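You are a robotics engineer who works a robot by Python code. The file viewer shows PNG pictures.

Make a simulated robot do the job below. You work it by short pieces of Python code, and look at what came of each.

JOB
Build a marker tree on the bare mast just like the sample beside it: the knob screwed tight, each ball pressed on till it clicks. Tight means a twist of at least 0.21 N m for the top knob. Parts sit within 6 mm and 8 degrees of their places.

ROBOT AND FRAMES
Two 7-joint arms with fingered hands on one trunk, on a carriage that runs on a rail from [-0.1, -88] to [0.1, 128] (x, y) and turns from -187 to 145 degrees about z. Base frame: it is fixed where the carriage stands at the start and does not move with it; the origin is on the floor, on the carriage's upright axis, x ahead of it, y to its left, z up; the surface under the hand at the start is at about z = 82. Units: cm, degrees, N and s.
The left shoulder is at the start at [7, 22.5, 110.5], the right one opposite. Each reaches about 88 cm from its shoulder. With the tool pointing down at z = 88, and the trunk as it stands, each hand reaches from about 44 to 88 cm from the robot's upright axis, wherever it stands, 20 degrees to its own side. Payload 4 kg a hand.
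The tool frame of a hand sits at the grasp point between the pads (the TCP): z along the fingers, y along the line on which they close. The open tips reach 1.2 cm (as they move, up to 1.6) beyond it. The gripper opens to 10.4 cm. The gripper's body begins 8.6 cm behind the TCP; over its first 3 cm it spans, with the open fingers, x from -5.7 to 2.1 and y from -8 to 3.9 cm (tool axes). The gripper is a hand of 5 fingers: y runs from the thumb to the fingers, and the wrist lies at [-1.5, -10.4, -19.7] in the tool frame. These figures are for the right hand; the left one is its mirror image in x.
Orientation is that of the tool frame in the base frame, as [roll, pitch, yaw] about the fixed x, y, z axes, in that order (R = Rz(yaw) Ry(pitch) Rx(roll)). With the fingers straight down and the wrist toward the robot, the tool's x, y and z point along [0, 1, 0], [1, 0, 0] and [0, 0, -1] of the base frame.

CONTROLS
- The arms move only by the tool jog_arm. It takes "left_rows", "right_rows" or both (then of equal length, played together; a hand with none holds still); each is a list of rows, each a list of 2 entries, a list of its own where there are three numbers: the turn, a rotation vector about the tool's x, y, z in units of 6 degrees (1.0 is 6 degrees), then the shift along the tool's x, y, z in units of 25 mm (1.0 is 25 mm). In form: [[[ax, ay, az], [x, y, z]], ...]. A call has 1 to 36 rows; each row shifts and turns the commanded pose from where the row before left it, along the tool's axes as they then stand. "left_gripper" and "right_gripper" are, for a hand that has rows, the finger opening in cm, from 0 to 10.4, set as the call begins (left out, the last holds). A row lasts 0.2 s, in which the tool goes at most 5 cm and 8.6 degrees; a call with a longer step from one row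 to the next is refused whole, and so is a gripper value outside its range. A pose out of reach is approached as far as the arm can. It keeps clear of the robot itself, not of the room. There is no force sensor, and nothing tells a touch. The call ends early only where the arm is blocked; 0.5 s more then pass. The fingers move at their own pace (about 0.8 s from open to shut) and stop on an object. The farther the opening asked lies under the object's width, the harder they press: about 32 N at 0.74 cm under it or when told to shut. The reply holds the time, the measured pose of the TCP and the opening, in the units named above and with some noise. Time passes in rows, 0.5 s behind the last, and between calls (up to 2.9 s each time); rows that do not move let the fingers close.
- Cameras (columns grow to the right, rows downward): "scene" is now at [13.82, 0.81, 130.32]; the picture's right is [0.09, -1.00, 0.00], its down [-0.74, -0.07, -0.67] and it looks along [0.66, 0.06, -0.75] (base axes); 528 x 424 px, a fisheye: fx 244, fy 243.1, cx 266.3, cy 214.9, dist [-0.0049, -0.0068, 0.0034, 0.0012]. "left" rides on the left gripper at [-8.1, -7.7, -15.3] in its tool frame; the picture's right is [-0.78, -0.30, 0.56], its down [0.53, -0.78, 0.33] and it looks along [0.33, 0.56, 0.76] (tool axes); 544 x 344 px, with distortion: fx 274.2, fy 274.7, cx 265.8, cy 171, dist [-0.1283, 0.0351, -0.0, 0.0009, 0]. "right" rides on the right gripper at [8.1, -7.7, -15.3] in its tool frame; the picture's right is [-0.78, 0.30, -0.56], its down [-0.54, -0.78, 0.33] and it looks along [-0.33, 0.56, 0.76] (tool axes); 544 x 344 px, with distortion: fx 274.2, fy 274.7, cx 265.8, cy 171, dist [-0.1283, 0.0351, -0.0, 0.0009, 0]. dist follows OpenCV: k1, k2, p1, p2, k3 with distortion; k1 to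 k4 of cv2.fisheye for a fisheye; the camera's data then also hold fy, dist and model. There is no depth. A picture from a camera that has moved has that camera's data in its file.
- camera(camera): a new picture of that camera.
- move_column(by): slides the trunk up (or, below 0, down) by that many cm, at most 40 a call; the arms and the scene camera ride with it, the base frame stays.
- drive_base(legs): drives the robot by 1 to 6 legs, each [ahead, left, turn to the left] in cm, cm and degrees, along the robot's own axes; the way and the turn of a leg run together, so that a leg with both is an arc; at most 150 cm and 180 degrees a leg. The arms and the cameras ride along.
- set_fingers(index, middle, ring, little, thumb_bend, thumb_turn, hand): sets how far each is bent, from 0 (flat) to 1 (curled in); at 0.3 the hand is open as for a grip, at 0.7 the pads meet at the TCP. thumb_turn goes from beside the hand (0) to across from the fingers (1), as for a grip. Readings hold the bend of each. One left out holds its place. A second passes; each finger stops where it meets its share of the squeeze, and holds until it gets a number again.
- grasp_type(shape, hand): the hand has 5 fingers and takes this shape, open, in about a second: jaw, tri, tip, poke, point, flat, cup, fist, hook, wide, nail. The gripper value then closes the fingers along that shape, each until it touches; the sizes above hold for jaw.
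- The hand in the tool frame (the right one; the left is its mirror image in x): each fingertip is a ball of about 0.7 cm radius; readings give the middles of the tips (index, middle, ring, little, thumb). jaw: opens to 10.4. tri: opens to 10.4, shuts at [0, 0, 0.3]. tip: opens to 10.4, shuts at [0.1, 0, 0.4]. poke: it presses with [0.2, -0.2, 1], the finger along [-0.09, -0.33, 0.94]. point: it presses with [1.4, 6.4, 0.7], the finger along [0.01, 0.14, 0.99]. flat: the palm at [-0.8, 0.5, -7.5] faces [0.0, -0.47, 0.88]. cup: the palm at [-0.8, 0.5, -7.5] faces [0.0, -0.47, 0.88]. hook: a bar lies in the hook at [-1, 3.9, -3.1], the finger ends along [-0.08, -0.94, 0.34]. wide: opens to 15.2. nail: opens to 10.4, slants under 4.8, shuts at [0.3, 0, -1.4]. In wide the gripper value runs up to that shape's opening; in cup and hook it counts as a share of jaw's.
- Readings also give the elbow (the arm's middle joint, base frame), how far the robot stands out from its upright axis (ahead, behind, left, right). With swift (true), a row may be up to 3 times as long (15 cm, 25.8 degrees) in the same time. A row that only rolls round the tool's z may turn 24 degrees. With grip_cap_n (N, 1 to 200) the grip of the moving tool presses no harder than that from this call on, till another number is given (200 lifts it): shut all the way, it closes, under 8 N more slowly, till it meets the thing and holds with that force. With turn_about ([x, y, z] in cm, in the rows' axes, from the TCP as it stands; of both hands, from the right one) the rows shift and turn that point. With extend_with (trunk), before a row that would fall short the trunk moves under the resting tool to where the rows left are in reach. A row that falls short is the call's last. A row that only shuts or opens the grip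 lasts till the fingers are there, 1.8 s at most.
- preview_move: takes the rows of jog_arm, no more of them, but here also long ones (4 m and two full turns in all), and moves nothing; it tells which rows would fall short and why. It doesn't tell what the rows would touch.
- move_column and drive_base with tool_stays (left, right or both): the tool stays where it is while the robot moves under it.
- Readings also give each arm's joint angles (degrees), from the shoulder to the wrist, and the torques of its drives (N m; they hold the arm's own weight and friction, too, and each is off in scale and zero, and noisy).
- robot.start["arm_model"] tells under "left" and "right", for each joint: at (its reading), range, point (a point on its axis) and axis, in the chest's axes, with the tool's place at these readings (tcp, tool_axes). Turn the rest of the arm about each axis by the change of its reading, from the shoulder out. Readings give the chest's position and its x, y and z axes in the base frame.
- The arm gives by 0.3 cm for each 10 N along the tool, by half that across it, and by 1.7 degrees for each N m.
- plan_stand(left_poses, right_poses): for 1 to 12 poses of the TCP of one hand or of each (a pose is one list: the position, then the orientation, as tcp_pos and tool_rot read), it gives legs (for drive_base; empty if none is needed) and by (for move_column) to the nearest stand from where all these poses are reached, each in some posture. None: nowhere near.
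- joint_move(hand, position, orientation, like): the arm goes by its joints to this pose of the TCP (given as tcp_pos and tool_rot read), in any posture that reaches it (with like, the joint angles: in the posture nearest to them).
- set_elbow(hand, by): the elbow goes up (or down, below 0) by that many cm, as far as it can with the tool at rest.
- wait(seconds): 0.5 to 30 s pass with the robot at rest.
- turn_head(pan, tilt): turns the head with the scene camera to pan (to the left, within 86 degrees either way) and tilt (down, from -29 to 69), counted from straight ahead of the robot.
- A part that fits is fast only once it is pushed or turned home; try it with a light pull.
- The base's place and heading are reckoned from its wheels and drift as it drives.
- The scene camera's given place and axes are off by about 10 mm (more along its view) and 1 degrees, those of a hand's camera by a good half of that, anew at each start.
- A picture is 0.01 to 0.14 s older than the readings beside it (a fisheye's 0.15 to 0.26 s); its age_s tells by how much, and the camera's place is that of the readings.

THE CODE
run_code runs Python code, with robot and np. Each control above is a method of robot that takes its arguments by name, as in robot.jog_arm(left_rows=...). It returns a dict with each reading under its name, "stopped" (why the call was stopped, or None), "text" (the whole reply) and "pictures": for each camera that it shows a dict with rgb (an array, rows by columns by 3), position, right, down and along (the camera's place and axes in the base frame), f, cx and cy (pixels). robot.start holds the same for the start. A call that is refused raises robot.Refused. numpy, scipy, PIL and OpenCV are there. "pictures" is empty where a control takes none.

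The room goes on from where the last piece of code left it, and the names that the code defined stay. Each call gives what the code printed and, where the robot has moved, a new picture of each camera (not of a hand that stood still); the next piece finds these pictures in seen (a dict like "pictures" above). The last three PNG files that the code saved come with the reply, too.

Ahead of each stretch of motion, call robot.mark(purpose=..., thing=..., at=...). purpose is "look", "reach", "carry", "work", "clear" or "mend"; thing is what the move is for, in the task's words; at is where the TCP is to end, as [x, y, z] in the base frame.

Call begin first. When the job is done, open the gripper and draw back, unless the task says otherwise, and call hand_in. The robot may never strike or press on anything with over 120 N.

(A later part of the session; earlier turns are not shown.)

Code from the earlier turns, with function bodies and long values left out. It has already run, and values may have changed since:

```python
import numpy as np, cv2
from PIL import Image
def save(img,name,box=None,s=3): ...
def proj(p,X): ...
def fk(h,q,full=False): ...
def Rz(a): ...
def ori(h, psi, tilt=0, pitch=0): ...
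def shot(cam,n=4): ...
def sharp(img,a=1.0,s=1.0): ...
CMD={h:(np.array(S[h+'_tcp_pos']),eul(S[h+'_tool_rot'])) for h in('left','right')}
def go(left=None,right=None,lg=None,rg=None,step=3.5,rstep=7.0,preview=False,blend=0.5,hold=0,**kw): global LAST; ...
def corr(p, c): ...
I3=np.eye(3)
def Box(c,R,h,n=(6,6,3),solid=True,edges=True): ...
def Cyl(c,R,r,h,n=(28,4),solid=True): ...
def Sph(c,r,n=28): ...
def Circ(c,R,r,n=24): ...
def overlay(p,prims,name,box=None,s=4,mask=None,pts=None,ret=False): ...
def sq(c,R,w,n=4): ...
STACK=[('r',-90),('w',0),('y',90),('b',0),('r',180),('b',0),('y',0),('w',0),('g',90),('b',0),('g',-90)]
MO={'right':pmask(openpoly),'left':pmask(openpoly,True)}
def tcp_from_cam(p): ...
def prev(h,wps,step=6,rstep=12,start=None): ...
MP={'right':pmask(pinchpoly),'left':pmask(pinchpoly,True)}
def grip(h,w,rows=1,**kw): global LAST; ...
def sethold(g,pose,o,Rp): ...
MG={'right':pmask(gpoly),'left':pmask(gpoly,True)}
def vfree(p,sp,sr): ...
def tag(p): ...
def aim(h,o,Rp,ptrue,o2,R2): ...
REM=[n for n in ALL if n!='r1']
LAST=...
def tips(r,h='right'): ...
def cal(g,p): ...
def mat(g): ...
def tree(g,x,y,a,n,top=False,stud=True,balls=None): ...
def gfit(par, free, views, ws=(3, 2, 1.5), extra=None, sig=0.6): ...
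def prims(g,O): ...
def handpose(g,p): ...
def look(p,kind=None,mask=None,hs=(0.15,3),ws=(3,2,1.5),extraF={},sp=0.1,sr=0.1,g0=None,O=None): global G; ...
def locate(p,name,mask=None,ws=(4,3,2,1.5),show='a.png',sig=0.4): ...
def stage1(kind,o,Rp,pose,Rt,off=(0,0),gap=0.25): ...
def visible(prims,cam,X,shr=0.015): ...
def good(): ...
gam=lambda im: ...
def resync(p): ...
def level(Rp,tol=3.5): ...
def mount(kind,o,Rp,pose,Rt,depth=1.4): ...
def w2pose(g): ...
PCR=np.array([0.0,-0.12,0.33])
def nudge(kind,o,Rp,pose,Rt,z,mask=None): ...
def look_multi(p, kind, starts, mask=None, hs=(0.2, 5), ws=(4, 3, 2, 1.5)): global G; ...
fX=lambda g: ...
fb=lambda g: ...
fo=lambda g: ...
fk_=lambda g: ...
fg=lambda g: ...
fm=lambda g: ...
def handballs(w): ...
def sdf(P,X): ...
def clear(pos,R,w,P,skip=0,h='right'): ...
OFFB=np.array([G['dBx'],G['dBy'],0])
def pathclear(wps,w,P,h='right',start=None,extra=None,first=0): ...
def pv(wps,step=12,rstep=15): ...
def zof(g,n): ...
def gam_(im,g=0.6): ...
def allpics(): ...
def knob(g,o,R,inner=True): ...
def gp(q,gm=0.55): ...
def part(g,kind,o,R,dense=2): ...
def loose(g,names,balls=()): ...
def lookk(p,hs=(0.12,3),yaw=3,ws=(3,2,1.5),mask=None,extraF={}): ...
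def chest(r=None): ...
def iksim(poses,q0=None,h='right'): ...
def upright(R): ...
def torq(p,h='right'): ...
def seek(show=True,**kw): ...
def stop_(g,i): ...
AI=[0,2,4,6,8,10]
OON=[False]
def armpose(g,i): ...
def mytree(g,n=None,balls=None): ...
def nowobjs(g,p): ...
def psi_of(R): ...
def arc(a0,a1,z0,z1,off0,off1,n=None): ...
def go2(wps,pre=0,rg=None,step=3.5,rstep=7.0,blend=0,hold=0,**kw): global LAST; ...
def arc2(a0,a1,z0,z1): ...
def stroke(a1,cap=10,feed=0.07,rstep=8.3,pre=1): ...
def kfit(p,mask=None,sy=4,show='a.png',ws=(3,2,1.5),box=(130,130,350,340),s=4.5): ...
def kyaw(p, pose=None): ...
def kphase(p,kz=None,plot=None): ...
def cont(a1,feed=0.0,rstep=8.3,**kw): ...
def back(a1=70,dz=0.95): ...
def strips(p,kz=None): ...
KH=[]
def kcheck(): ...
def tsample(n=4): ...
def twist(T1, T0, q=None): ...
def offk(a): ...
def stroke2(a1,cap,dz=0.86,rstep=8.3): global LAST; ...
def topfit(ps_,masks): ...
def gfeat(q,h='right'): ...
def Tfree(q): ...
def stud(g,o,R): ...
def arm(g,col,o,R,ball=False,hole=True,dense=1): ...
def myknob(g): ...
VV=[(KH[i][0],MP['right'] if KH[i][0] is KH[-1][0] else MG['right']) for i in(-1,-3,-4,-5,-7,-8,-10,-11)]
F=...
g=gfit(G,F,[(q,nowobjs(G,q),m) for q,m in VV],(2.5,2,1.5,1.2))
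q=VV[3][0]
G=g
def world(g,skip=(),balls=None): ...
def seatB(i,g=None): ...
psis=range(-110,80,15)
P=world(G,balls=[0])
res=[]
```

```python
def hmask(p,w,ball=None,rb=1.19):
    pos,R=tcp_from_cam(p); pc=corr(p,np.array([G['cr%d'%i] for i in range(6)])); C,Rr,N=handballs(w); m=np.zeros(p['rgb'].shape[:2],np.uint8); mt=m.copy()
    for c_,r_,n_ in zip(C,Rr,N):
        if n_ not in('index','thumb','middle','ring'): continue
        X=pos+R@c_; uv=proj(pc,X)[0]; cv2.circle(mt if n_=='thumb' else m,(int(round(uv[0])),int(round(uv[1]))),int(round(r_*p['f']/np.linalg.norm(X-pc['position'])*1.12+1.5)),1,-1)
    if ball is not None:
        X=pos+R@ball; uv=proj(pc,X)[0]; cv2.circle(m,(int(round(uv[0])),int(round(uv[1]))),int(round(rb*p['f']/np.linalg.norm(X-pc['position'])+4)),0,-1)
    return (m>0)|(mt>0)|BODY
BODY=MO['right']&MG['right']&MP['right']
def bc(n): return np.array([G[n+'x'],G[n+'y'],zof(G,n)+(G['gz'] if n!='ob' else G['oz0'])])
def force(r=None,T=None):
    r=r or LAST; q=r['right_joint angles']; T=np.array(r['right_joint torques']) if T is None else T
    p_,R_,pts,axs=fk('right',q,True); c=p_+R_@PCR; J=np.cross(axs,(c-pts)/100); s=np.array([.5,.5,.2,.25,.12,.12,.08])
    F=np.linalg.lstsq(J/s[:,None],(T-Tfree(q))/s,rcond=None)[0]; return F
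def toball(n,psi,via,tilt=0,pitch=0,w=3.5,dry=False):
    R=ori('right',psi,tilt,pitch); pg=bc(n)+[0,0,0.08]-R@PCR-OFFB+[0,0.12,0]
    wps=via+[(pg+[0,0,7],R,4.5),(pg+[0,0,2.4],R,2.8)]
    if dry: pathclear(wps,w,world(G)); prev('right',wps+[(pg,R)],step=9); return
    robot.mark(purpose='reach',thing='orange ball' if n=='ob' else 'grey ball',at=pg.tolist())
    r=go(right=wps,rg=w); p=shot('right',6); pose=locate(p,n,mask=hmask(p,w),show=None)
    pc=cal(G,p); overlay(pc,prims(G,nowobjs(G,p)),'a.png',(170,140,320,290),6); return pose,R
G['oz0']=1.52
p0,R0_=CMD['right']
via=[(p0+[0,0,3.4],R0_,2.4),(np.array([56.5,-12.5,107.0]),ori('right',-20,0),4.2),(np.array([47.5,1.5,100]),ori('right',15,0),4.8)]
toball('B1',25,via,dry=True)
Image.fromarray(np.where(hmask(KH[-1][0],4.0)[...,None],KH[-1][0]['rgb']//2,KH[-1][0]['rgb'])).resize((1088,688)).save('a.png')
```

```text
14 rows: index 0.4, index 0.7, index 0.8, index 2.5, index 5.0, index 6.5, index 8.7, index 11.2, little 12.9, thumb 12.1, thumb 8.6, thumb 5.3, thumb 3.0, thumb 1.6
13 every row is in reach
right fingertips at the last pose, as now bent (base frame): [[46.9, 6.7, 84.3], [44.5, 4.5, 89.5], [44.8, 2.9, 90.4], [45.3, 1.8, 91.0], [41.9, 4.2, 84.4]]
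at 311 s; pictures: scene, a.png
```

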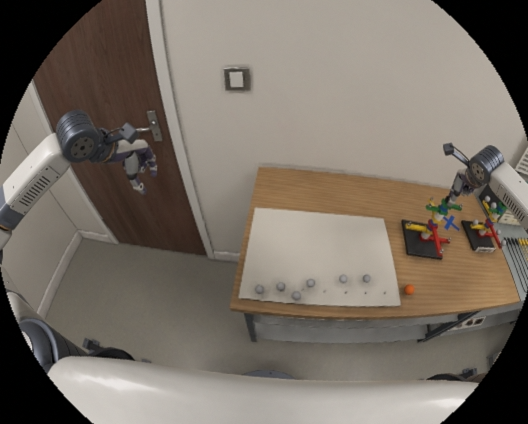

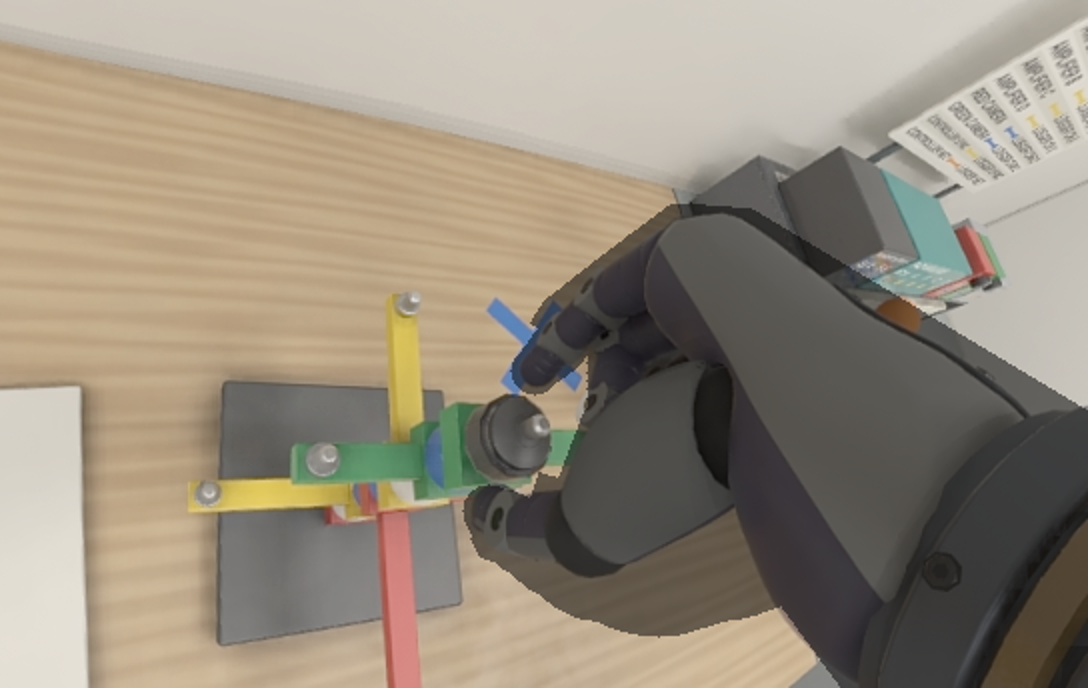

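```python
pose,Rg=toball('B1',25,via,w=4.0)
```

```text
right t 314.7 tcp [44.48  5.45 86.99] err [ 0.11 -0.2   0.06] rot err [-0.09 -0.04 -0.1 ] open 3.89 q [74.2, 72.5, -104.7, 126.1, 37.3, -41.4, 51.4]
corr [ 0.2   0.07 -0.03] [0.31]
B1 moved [0.03 0.07]
at 315 s; pictures: scene, right, a.png
```

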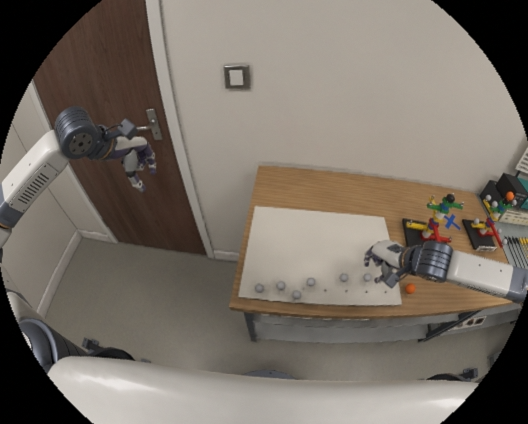

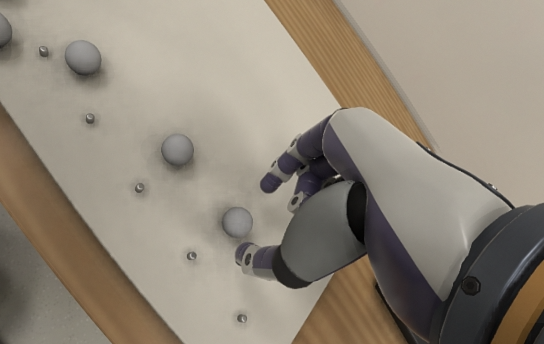

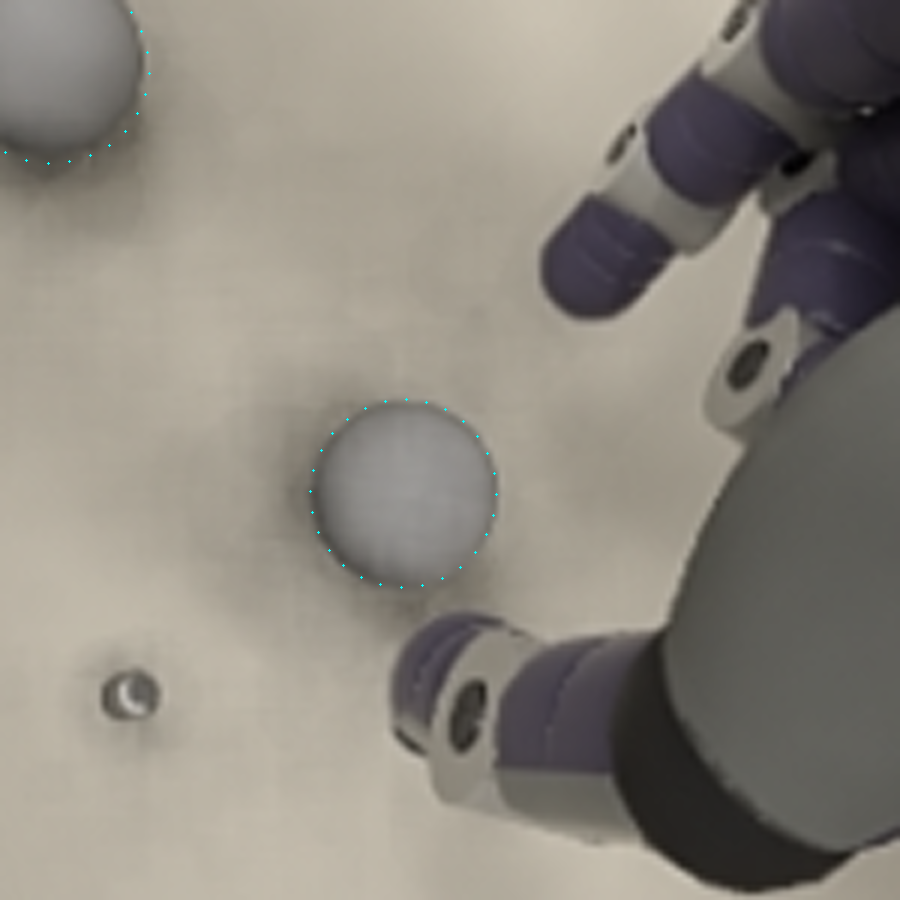

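```python
PCB=np.array([0.03,-0.17,0.36])
def lookb(p,kind,hs=0.08,extraF={},show='a.png',box=(170,140,320,290),s=6,ws=(3,2,1.5)):
    rb=G['br'] if kind=='B' else G['orr']
    o,Rp,pose,out=look(p,kind,mask=hmask(p,LAST['right_opening'],G['_ho'],rb),hs=(hs,1),ws=ws,extraF=extraF)
    if show: overlay(out[0],out[1],show,box,s)
    print('ball in hand',G['_ho'],'tips',tips(LAST),'F',force()); return o,pose
def pickball(n,pose,Rg,cap=12,dz=0.05):
    kind='o' if n=='ob' else 'B'; c=pose[0]+pose[1]@PCB
    tp,tR=aim('right',c,pose[1],pose[0],bc(n)+[0,0,dz],Rg)
    r=go(right=[(tp,tR)],step=1.3)
    r=grip('right',0,grip_cap_n=cap)
    p=tag(shot('right',6)); REM.remove(n); sethold(G,handpose(G,p),bc(n),I3)
    return lookb(p,kind,hs=0.1)
o,pose=pickball('B1',pose,Rg)
```

```text
right t 315.7 tcp [44.37  5.83 84.59] err [-0.02 -0.15  0.01] rot err [-0.09 -0.23 -0.2 ] open 3.89 q [70.5, 70.6, -104.7, 124.0, 32.3, -40.0, 54.6]
right t 317.5 tcp [44.38  5.84 84.68] err [-0.01 -0.14  0.1 ] rot err [-0.09 -0.23 -0.2 ] open 1.53 q [70.6, 70.6, -104.6, 124.1, 32.4, -40.1, 54.6]
[[0.15, 1.32, 0.4], [-0.03, -1.87, 0.3]]
part [44.36  5.59 84.11] [-0.08  0.    0.06] off mast [-16.44  24.7 ] slip [-0.   -0.02  0.04  0.    0.    0.  ] corr [ 0.03 -0.   -0.06] [0.33]
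ball in hand [-0.12 -0.24  0.6 ] tips [[0.15, 1.32, 0.4], [-0.03, -1.87, 0.3]] F [-1.36 -0.55  1.17]
at 317 s; pictures: scene, right, a.png
```

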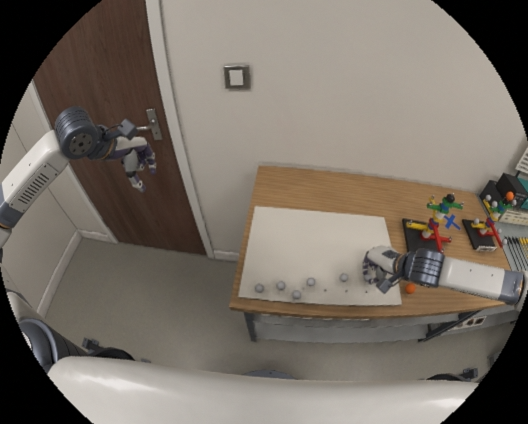

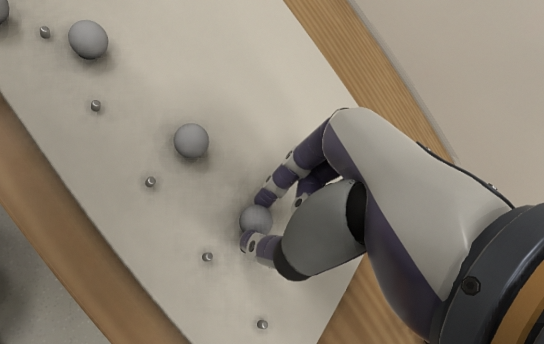

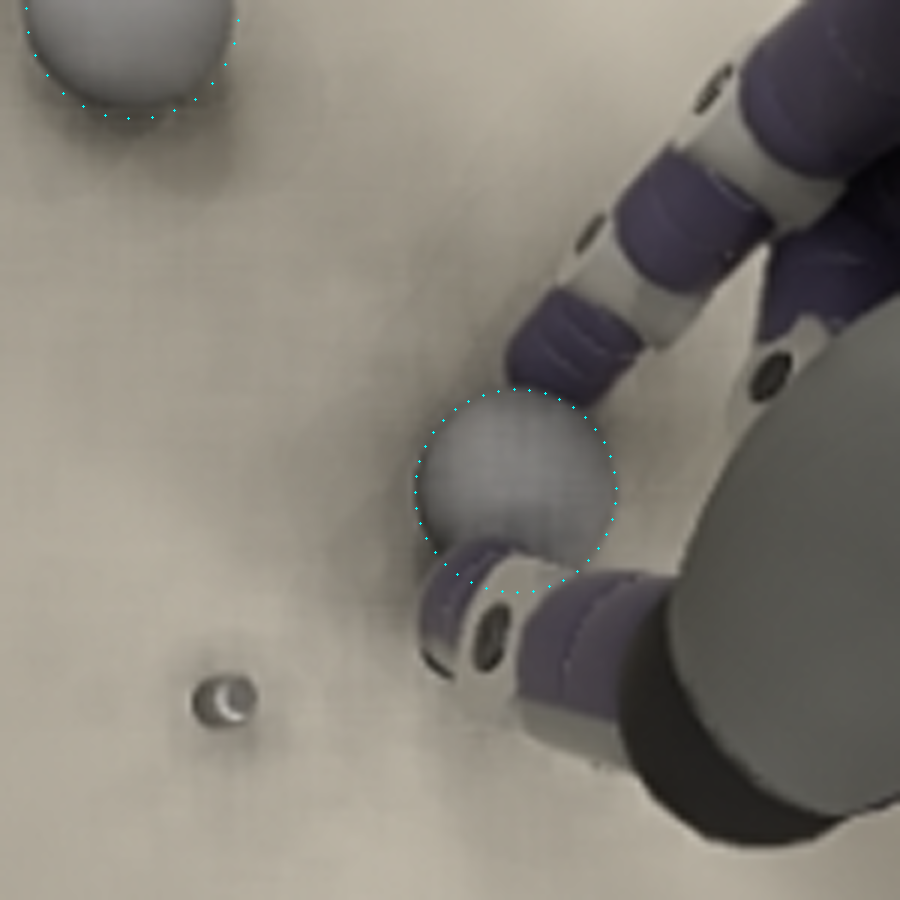

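```python
def tostud(i,o,pose,psi,via,dry=False,hover=1.55):
    Rh=Rz(psi-psi_of(pose[1]))@pose[1]; kind='o' if i=='o' else 'B'
    tp,tR=aim('right',o,pose[1],pose[0],seatB(i)+[0,0,hover],Rh); p0,R0_=CMD['right']
    wps=[(p0+[0,0,2.5],R0_,2.2)]+via(tp,tR)+[(tp,tR,2.0)]
    if dry: pathclear(wps,1.6,world(G),extra=(np.array([G['_ho']]),np.array([1.2 if kind=='B' else 1.6]))); prev('right',wps+[(tp-[0,0,2.2],tR)],step=9,rstep=14); return
    robot.mark(purpose='carry',thing='orange ball' if i=='o' else 'grey ball',at=(tp-[0,0,hover]).tolist())
    r=go(right=wps); return seeball(i)
def seeball(i,hs=0.06):
    p=tag(shot('right',8)); kind='o' if i=='o' else 'B'; F={}
    if i!='o': F={'ya%d'%i:(G['ya%d'%i],0.3)}
    o,pose=lookb(p,kind,hs=hs,extraF=F); print('off seat',o-seatB(i)); globals()['pL']=p; return o,pose
via=lambda tp,tR:[(np.array([47.5,-6,96.5]),ori('right',18,0),4.8),(np.array([51.5,-19,98.0]),ori('right',10,0),4.8),(tp+[-3.0,1.0,7.0],tR,4.5),(tp+[0,0,2.0],tR,3.2)]
tostud(0,o,pose,5,via,dry=True)
```

```text
14 rows: held 0.3, held 2.0, held 4.4, held 7.2, held 9.7, held 6.6, held 3.4, held 2.8, index 1.9, index -0.2, index -0.1, palm1 1.3, held 1.8, held 0.5
14 every row is in reach
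right fingertips at the last pose, as now bent (base frame): [[61.1, -30.2, 86.0], [59.6, -31.4, 91.7], [59.3, -33.0, 92.6], [59.3, -34.1, 93.1], [57.9, -30.6, 86.1]]
at 317 s; pictures: scene
```

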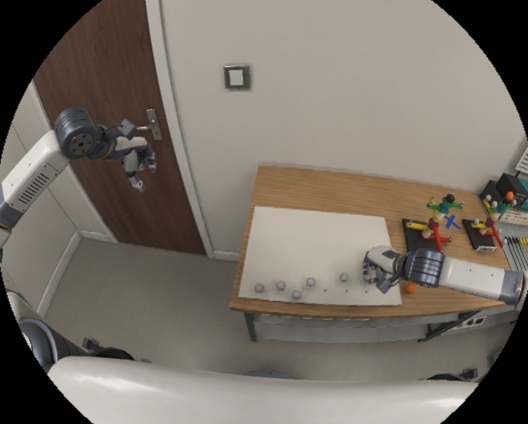

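```python
via=lambda tp,tR:[(np.array([47.0,-6,96.5]),ori('right',18,0),4.8),(np.array([49.5,-19,98.5]),ori('right',10,0),4.8),(np.array([53.0,-29.5,96.0]),tR,4.6),(tp+[-1.2,-0.6,3.2],tR,3.6)]
tostud(0,o,pose,5,via,dry=True)
```

```text
15 rows: held 0.3, held 2.0, held 4.3, held 7.0, held 9.4, held 7.2, held 3.9, held 2.9, held 3.4, index 3.0, index 2.3, index 2.2, palm1 2.5, held 1.6, held 0.5
15 every row is in reach
right fingertips at the last pose, as now bent (base frame): [[61.1, -30.2, 86.0], [59.6, -31.4, 91.7], [59.3, -33.0, 92.6], [59.3, -34.1, 93.1], [57.9, -30.6, 86.1]]
at 317 s; pictures: scene
```

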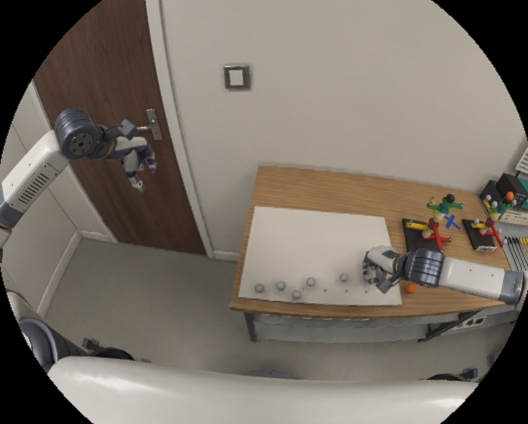

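```python
o,pose=tostud(0,o,pose,5,via)
```

```text
right t 321.0 tcp [ 59.74 -30.53  88.51] err [-0.01 -0.25 -0.02] rot err [0.1  0.24 0.04] open 1.6 q [76.3, 68.5, -98.1, 55.3, 117.9, -36.7, -32.0]
part [ 59.54 -30.63  87.95] [  0.08   0.41 -19.42] off mast [ -1.27 -11.53] slip [ 0.   -0.02  0.    0.    0.    0.  ] corr [-0.03  0.02  0.1 ] [0.28]
ball in hand [-0.14 -0.24  0.6 ] tips [[0.03, 1.31, 0.4], [0.09, -1.9, 0.27]] F [ 0.06 -0.3  -0.04]
off seat [-0.15 -0.04  1.44]
at 321 s; pictures: scene, right, a.png
```

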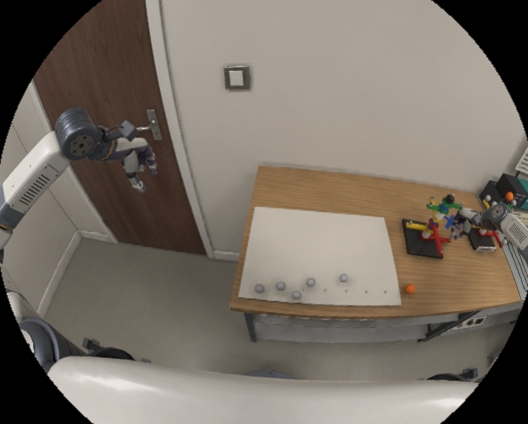

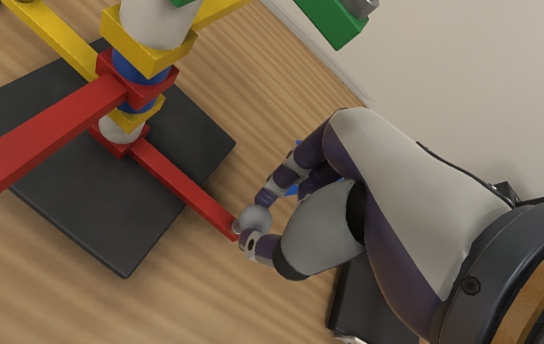

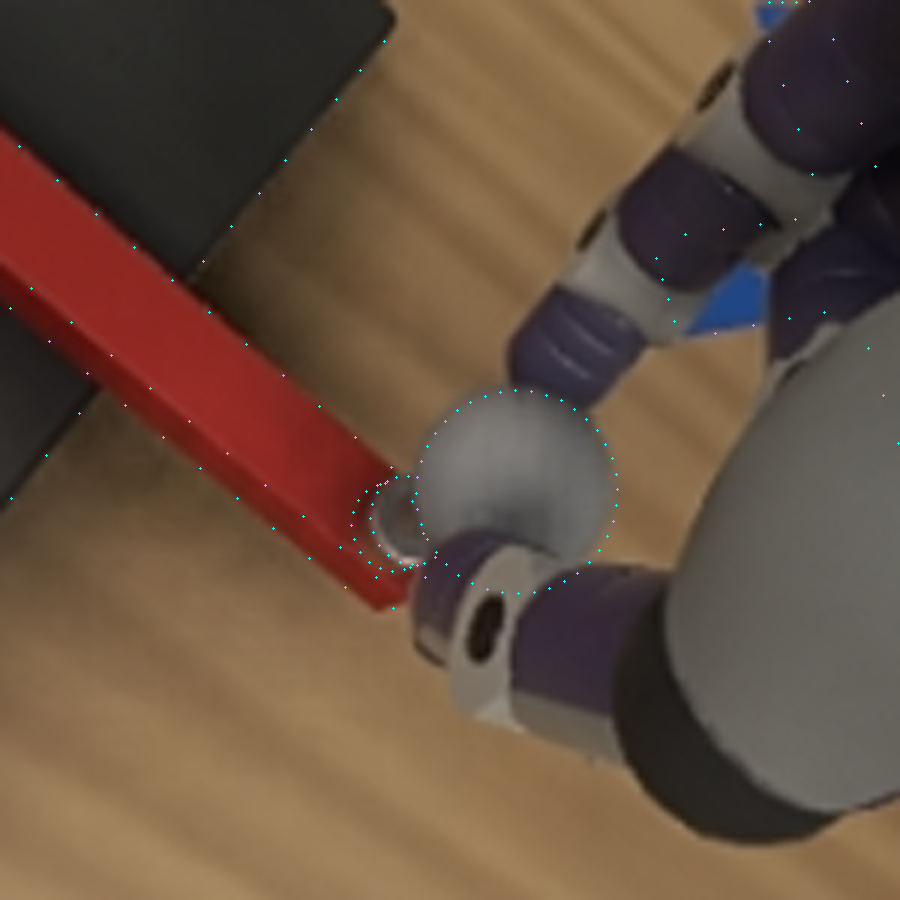

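```python
def ballsize(p,r=None):
    g=dict(G); r=r or G['br']; pose=handpose(g,p); pc=cal(g,p); c=pose[0]+pose[1]@g['_ho']; g.update(bx=c[0],by=c[1],bzz=c[2],rr=r)
    f=lambda g:[Sph([g['bx'],g['by'],g['bzz']],g['rr'],80)]
    g=gfit(g,{'bx':(c[0],1),'by':(c[1],1),'bzz':(c[2],1)},[(p,[f],hmask(p,LAST['right_opening'],g['_ho'],r))],(2,1.5,1.2))
    b=pose[1].T@(np.array([g['bx'],g['by'],g['bzz']])-pose[0]); print('by size',b,g['_sd']['bzz'].round(2),g['_med']); return b
ballsize(pL); save(gam_(sharp(pL['rgb'],0.5),0.7),'a.png',(215,185,290,255),12)
```

```text
by size [-0.23 -0.13  0.82] 0.16 [0.28]
at 321 s; pictures: a.png
```

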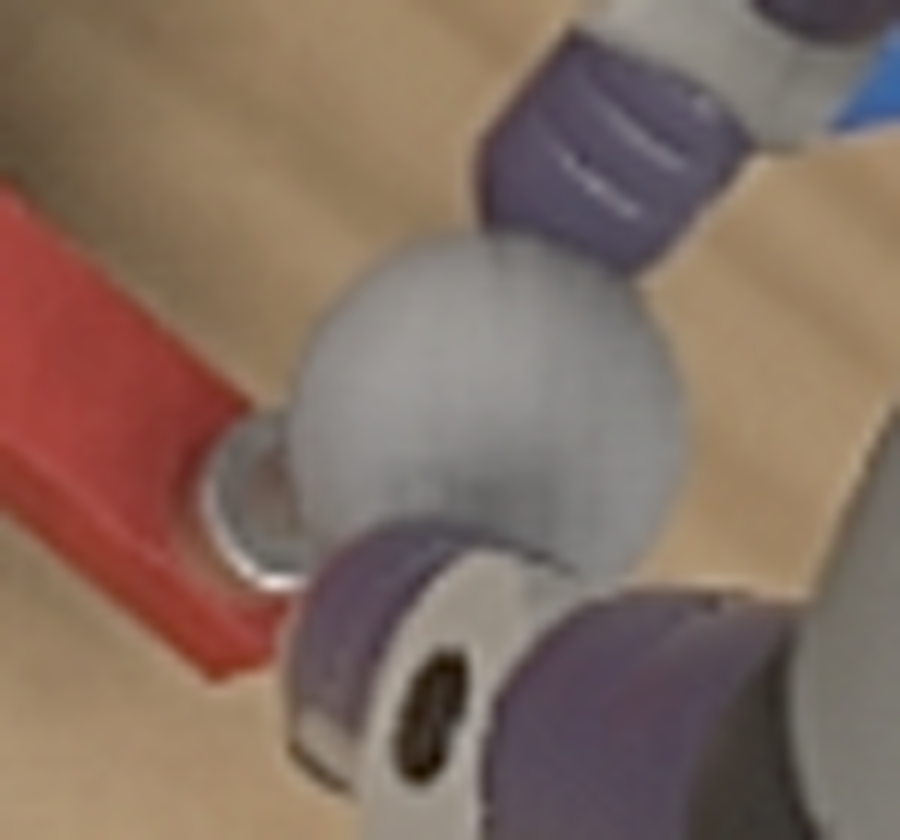

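```python
def lower(i,o,pose,z1,zmid=None,gain=1.0,step=0.4,**kw):
    p0,R0_=CMD['right']; d=seatB(i)-o; d[:2]*=gain; W=[]
    if zmid is not None: W.append((p0+d+[0,0,zmid],R0_,0.5))
    W.append((p0+d+[0,0,z1],R0_,step)); r=go(right=W,blend=0,**kw); return seeball(i)
o,pose=lower(0,o,pose,0.5,zmid=1.15)
```

```text
right t 322.3 tcp [ 59.97 -30.3   87.72] err [ 0.07 -0.06  0.13] rot err [0.1  0.24 0.04] open 1.62 q [74.8, 67.4, -97.4, 53.8, 118.8, -36.2, -33.1]
part [ 59.78 -30.58  87.09] [  0.09   0.55 -19.61] off mast [ -1.03 -11.47] slip [ 0.01 -0.    0.    0.    0.    0.  ] corr [-0.04 -0.09  0.02] [0.37]
ball in hand [-0.15 -0.23  0.6 ] tips [[0.03, 1.31, 0.4], [0.07, -1.74, 0.33]] F [-0.07  0.1   0.51]
off seat [-0.03  0.03  0.58]
at 322 s; pictures: scene, right, a.png
```

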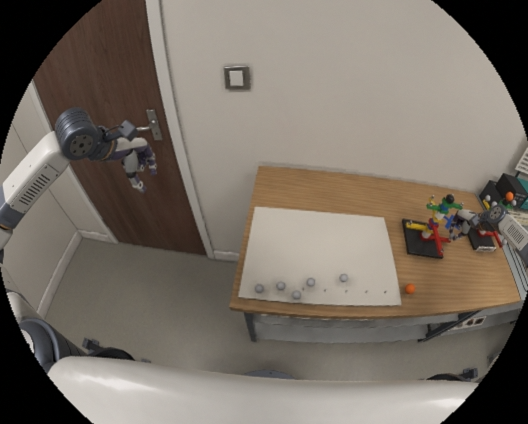

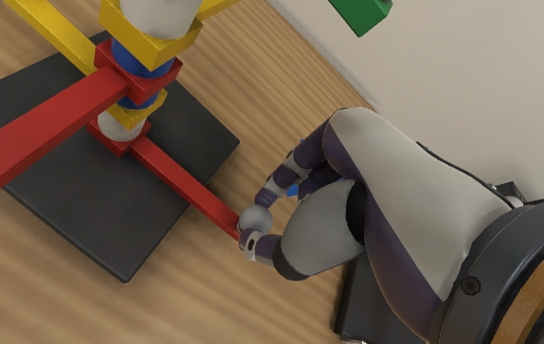

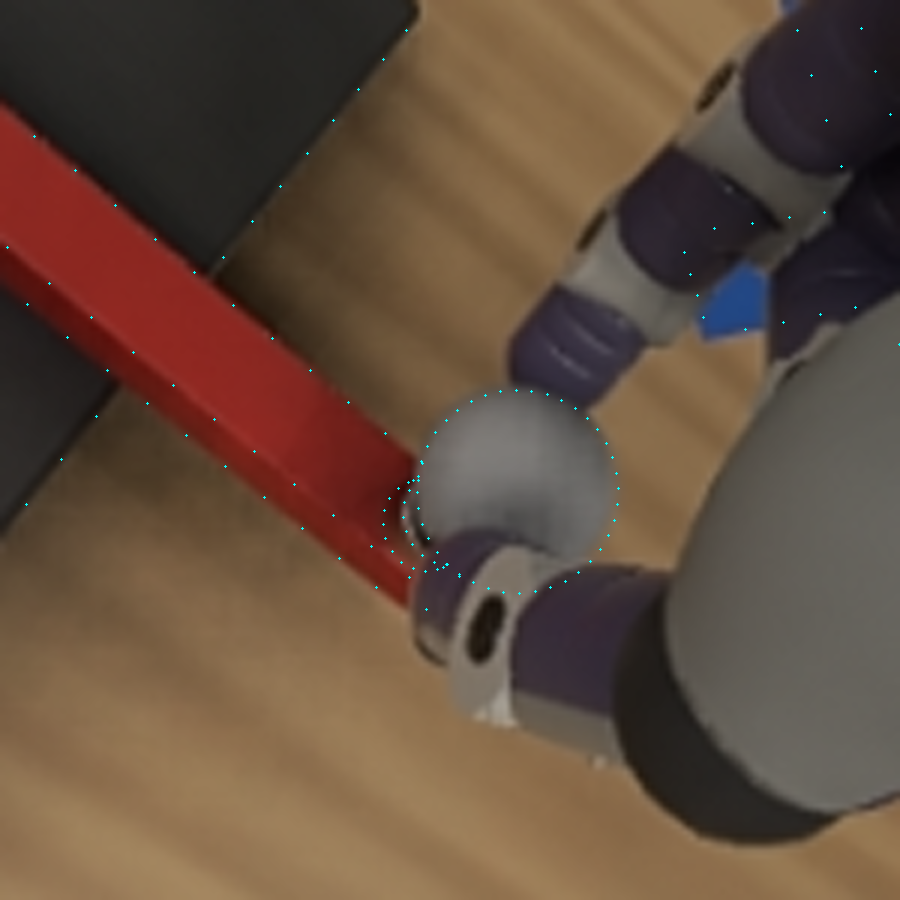

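```python
G['ya0']=0.45
def seeball(i,hs=0.06):
    p=tag(shot('right',8)); kind='o' if i=='o' else 'B'
    o,pose=lookb(p,kind,hs=hs); print('off seat',o-seatB(i),'hand-cmd',pose[0]-CMD['right'][0]); globals()['pL']=p; return o,pose
def press(i,dz,d=(0,0),step=0.25,**kw):
    p0,R0_=CMD['right']; r=go(right=[(p0+[d[0],d[1],-dz],R0_,step)],blend=0,**kw); return seeball(i,hs=0.1)
robot.mark(purpose='work',thing='grey ball',at=(CMD['right'][0]-[0,0,0.7]).tolist())
o,pose=press(0,0.55,(-0.03,-0.02))
```

```text
right t 323.3 tcp [ 60.02 -30.42  87.3 ] err [ 0.15 -0.16  0.26] rot err [0.21 0.15 0.04] open 1.62 q [73.9, 67.2, -97.0, 53.4, 119.4, -35.6, -33.8]
part [ 59.66 -30.59  86.6 ] [  0.18   0.41 -19.78] off mast [ -1.15 -11.49] slip [ 0.01  0.02 -0.01  0.    0.    0.  ] corr [ 0.04 -0.02  0.02] [0.36]
ball in hand [-0.14 -0.21  0.61] tips [[0.03, 1.31, 0.4], [0.07, -1.74, 0.33]] F [ 0.45  0.64 -1.18]
off seat [-0.03  0.01  0.09] hand-cmd [-0.   -0.18  0.17]
at 323 s; pictures: scene, right, a.png
```

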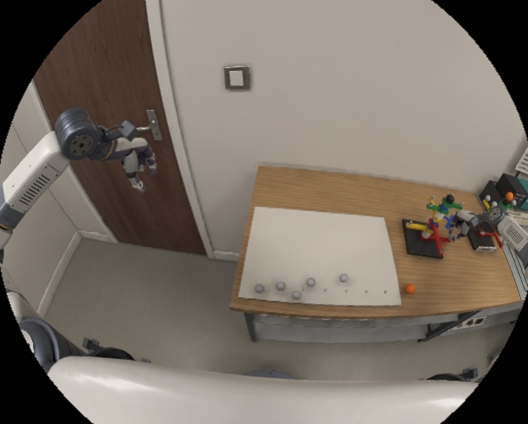

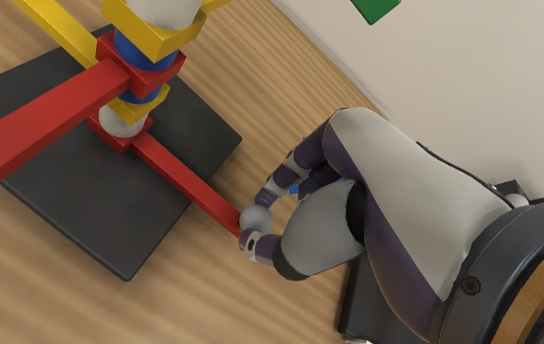

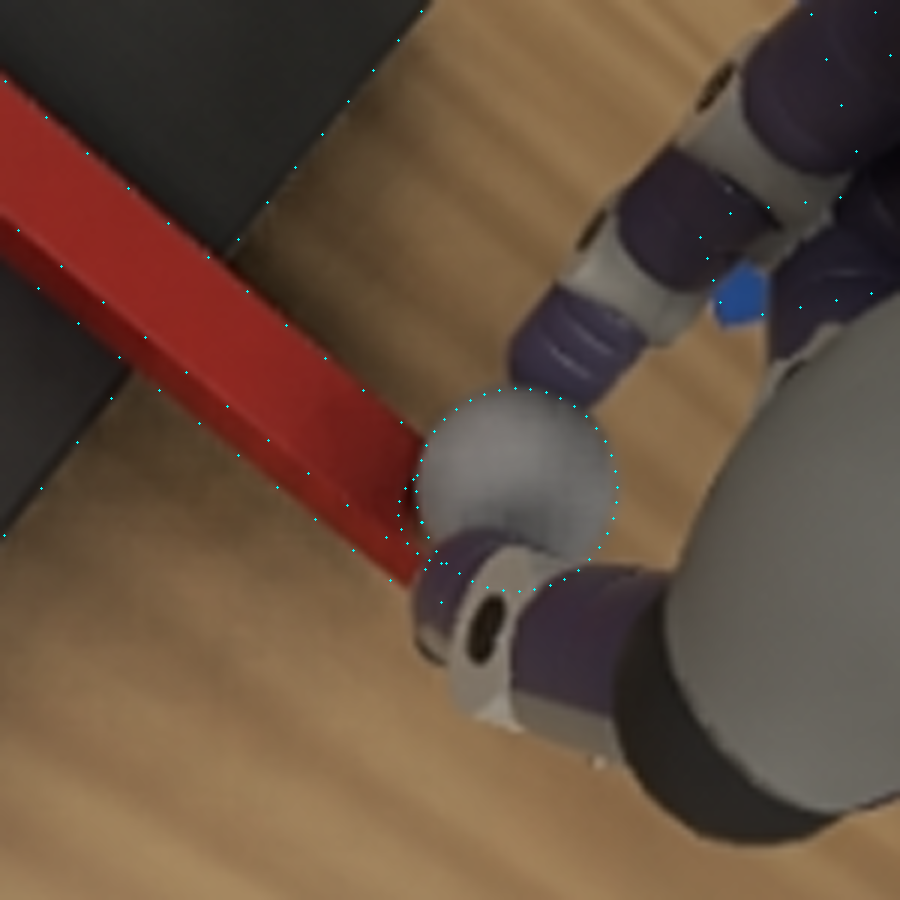

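```python
o,pose=press(0,0.4)
```

```text
right t 324.4 tcp [ 59.83 -30.45  87.14] err [-0.04 -0.19  0.5 ] rot err [ 0.04 -0.17 -0.06] open 1.58 q [73.4, 67.0, -96.7, 53.0, 119.7, -35.4, -34.1]
part [ 59.72 -30.64  86.45] [  0.2    0.29 -19.85] off mast [ -1.09 -11.54] slip [ 0.01 -0.02  0.01  0.    0.    0.  ] corr [-0.05 -0.04  0.01] [0.32]
ball in hand [-0.16 -0.21  0.6 ] tips [[0.1, 1.33, 0.35], [0.03, -1.85, 0.32]] F [ 0.12  0.59 -5.09]
off seat [ 0.03 -0.05 -0.06] hand-cmd [ 0.04 -0.2   0.41]
at 324 s; pictures: scene, a.png
```

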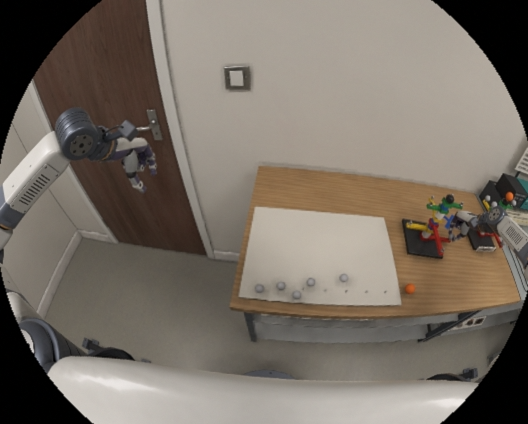

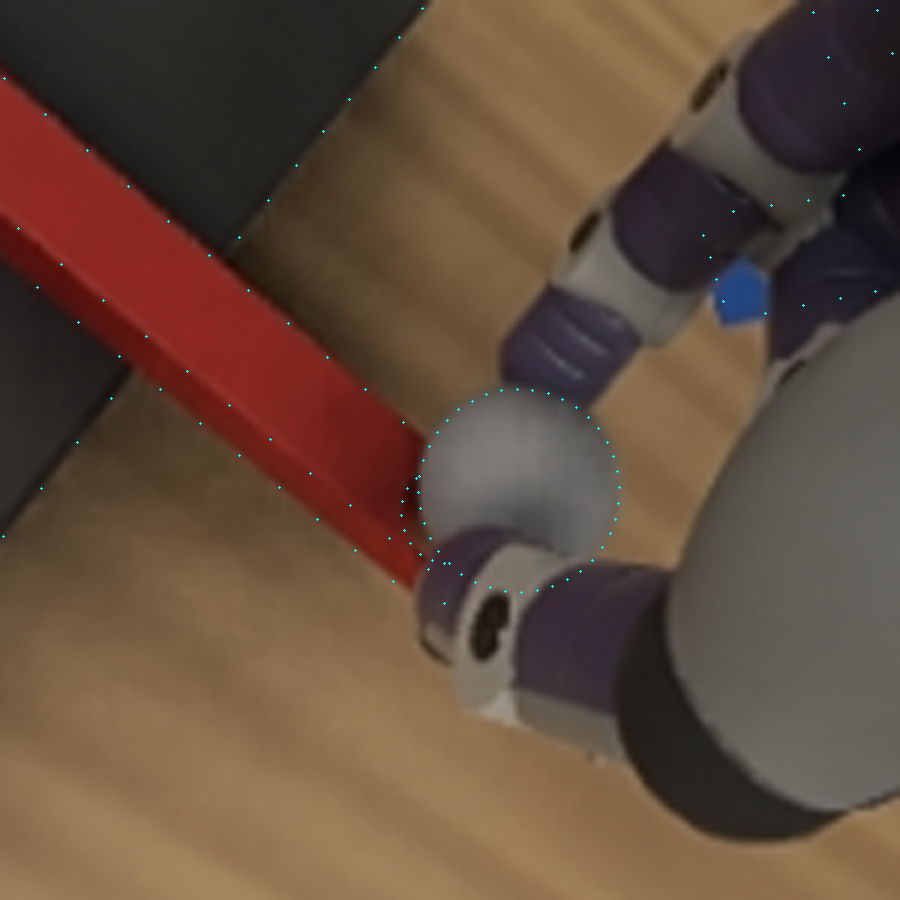

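```python
pP1=pL
o,pose=press(0,0.55)
```

```text
right t 325.4 tcp [ 59.94 -30.47  86.91] err [ 0.07 -0.21  0.82] rot err [ 0.06 -0.37 -0.06] open 1.57 q [73.0, 66.7, -96.4, 52.5, 120.1, -35.3, -34.6]
part [ 59.72 -30.65  86.42] [  0.22   0.07 -19.92] off mast [ -1.08 -11.54] slip [ 0.01 -0.01  0.02  0.    0.    0.  ] corr [-0.09  0.    0.07] [0.31]
ball in hand [-0.17 -0.2   0.58] tips [[0.21, 1.31, 0.44], [0.03, -1.85, 0.32]] F [  1.67  -0.35 -10.77]
off seat [ 0.03 -0.05 -0.09] hand-cmd [ 0.04 -0.2   0.91]
at 325 s; pictures: scene, a.png
```

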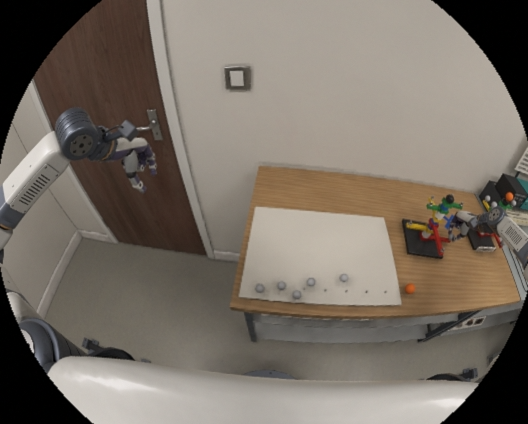

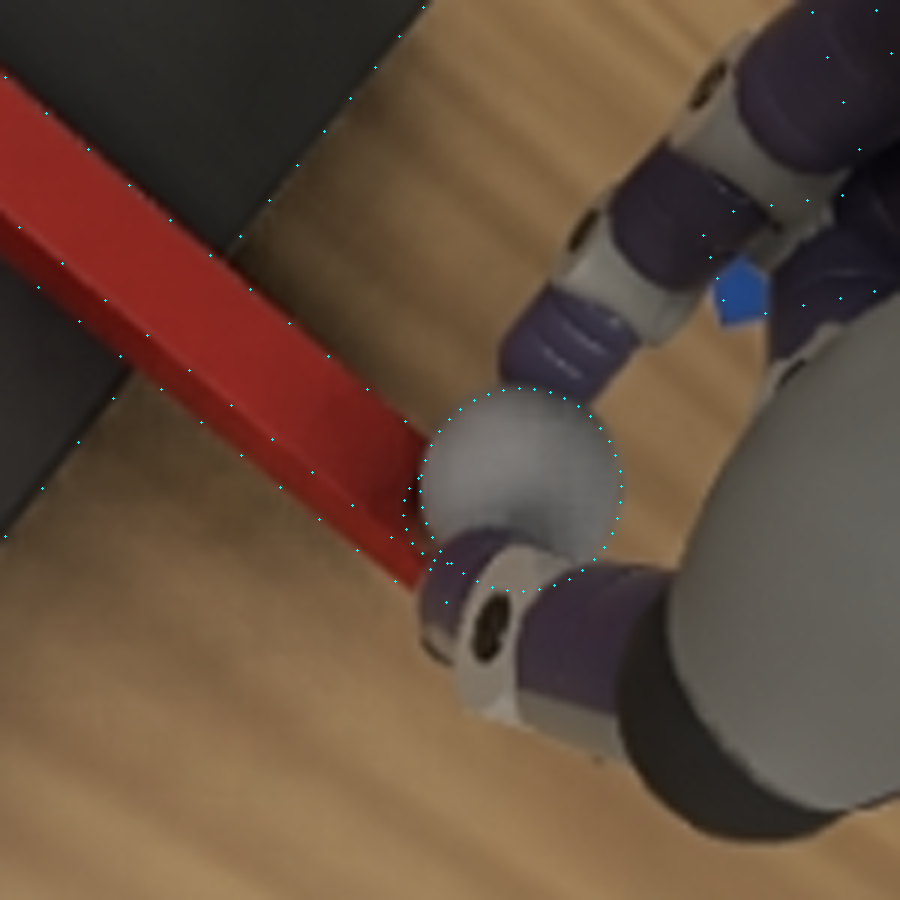

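```python
o,pose=press(0,-1.2,step=0.5)
```

```text
right t 326.7 tcp [ 59.93 -30.28  87.38] err [ 0.06 -0.02  0.09] rot err [0.1  0.24 0.04] open 1.57 q [73.8, 67.3, -96.5, 53.6, 118.7, -36.0, -33.4]
part [ 59.66 -30.59  86.73] [  0.28   0.53 -19.64] off mast [ -1.15 -11.48] slip [-0.02  0.01 -0.02  0.    0.    0.  ] corr [-0.06  0.01 -0.04] [0.43]
ball in hand [-0.16 -0.22  0.6 ] tips [[-0.04, 1.26, 0.48], [0.03, -1.85, 0.32]] F [-0.23 -0.48  1.66]
off seat [-0.03  0.01  0.22] hand-cmd [ 0.   -0.15  0.04]
at 327 s; pictures: scene, right, a.png
```

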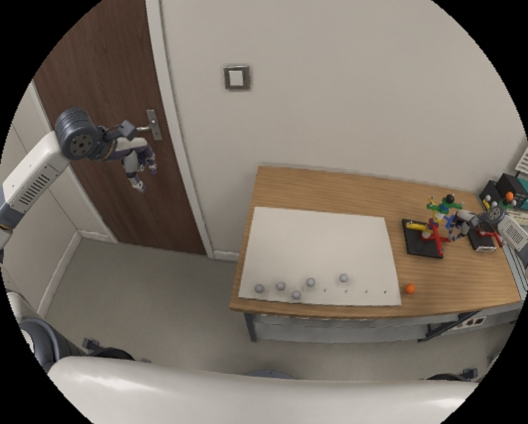

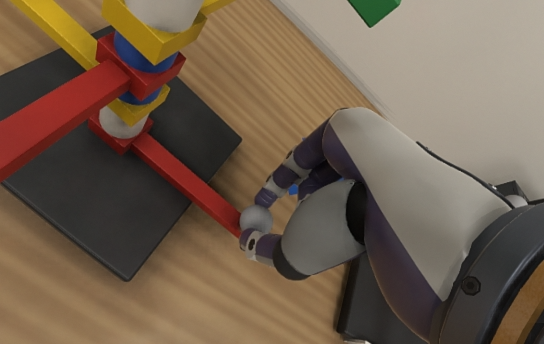

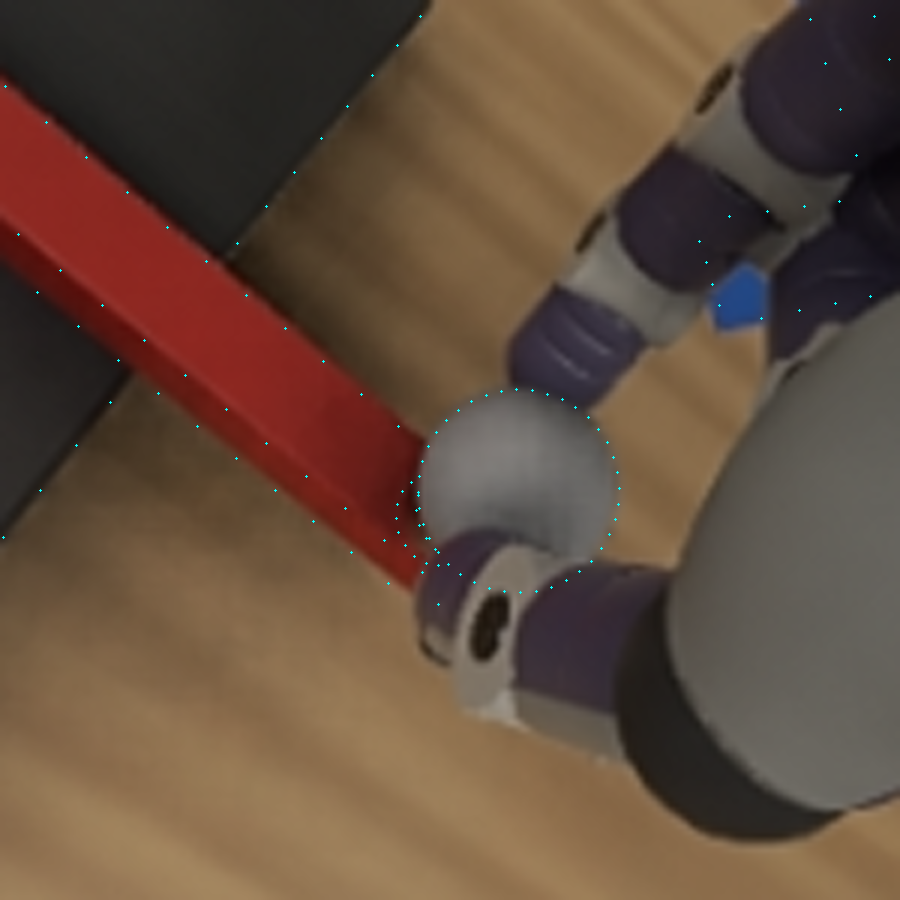

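```python
pP2=pL
o,pose=press(0,-0.3,step=0.3)
Image.fromarray(np.hstack([cv2.resize(gam_(q['rgb'][160:260,180:290],0.7),None,fx=4,fy=4,interpolation=cv2.INTER_CUBIC) for q in(pP1,pP2,pL)])).save('b.png')
```

```text
right t 327.4 tcp [ 59.95 -30.41  87.63] err [ 0.08 -0.15  0.04] rot err [0.   0.23 0.14] open 1.54 q [74.1, 67.5, -96.5, 53.8, 118.4, -36.2, -33.1]
part [ 59.76 -30.57  86.89] [  0.09   0.58 -19.54] off mast [ -1.05 -11.46] slip [-0.02  0.03 -0.03  0.    0.    0.  ] corr [-0.03 -0.09  0.01] [0.49]
ball in hand [-0.12 -0.22  0.63] tips [[0.07, 1.34, 0.4], [0.05, -1.8, 0.33]] F [-1.19 -1.06  2.79]
off seat [0.07 0.03 0.38] hand-cmd [ 0.1  -0.17 -0.07]
at 327 s; pictures: scene, a.png, b.png
```

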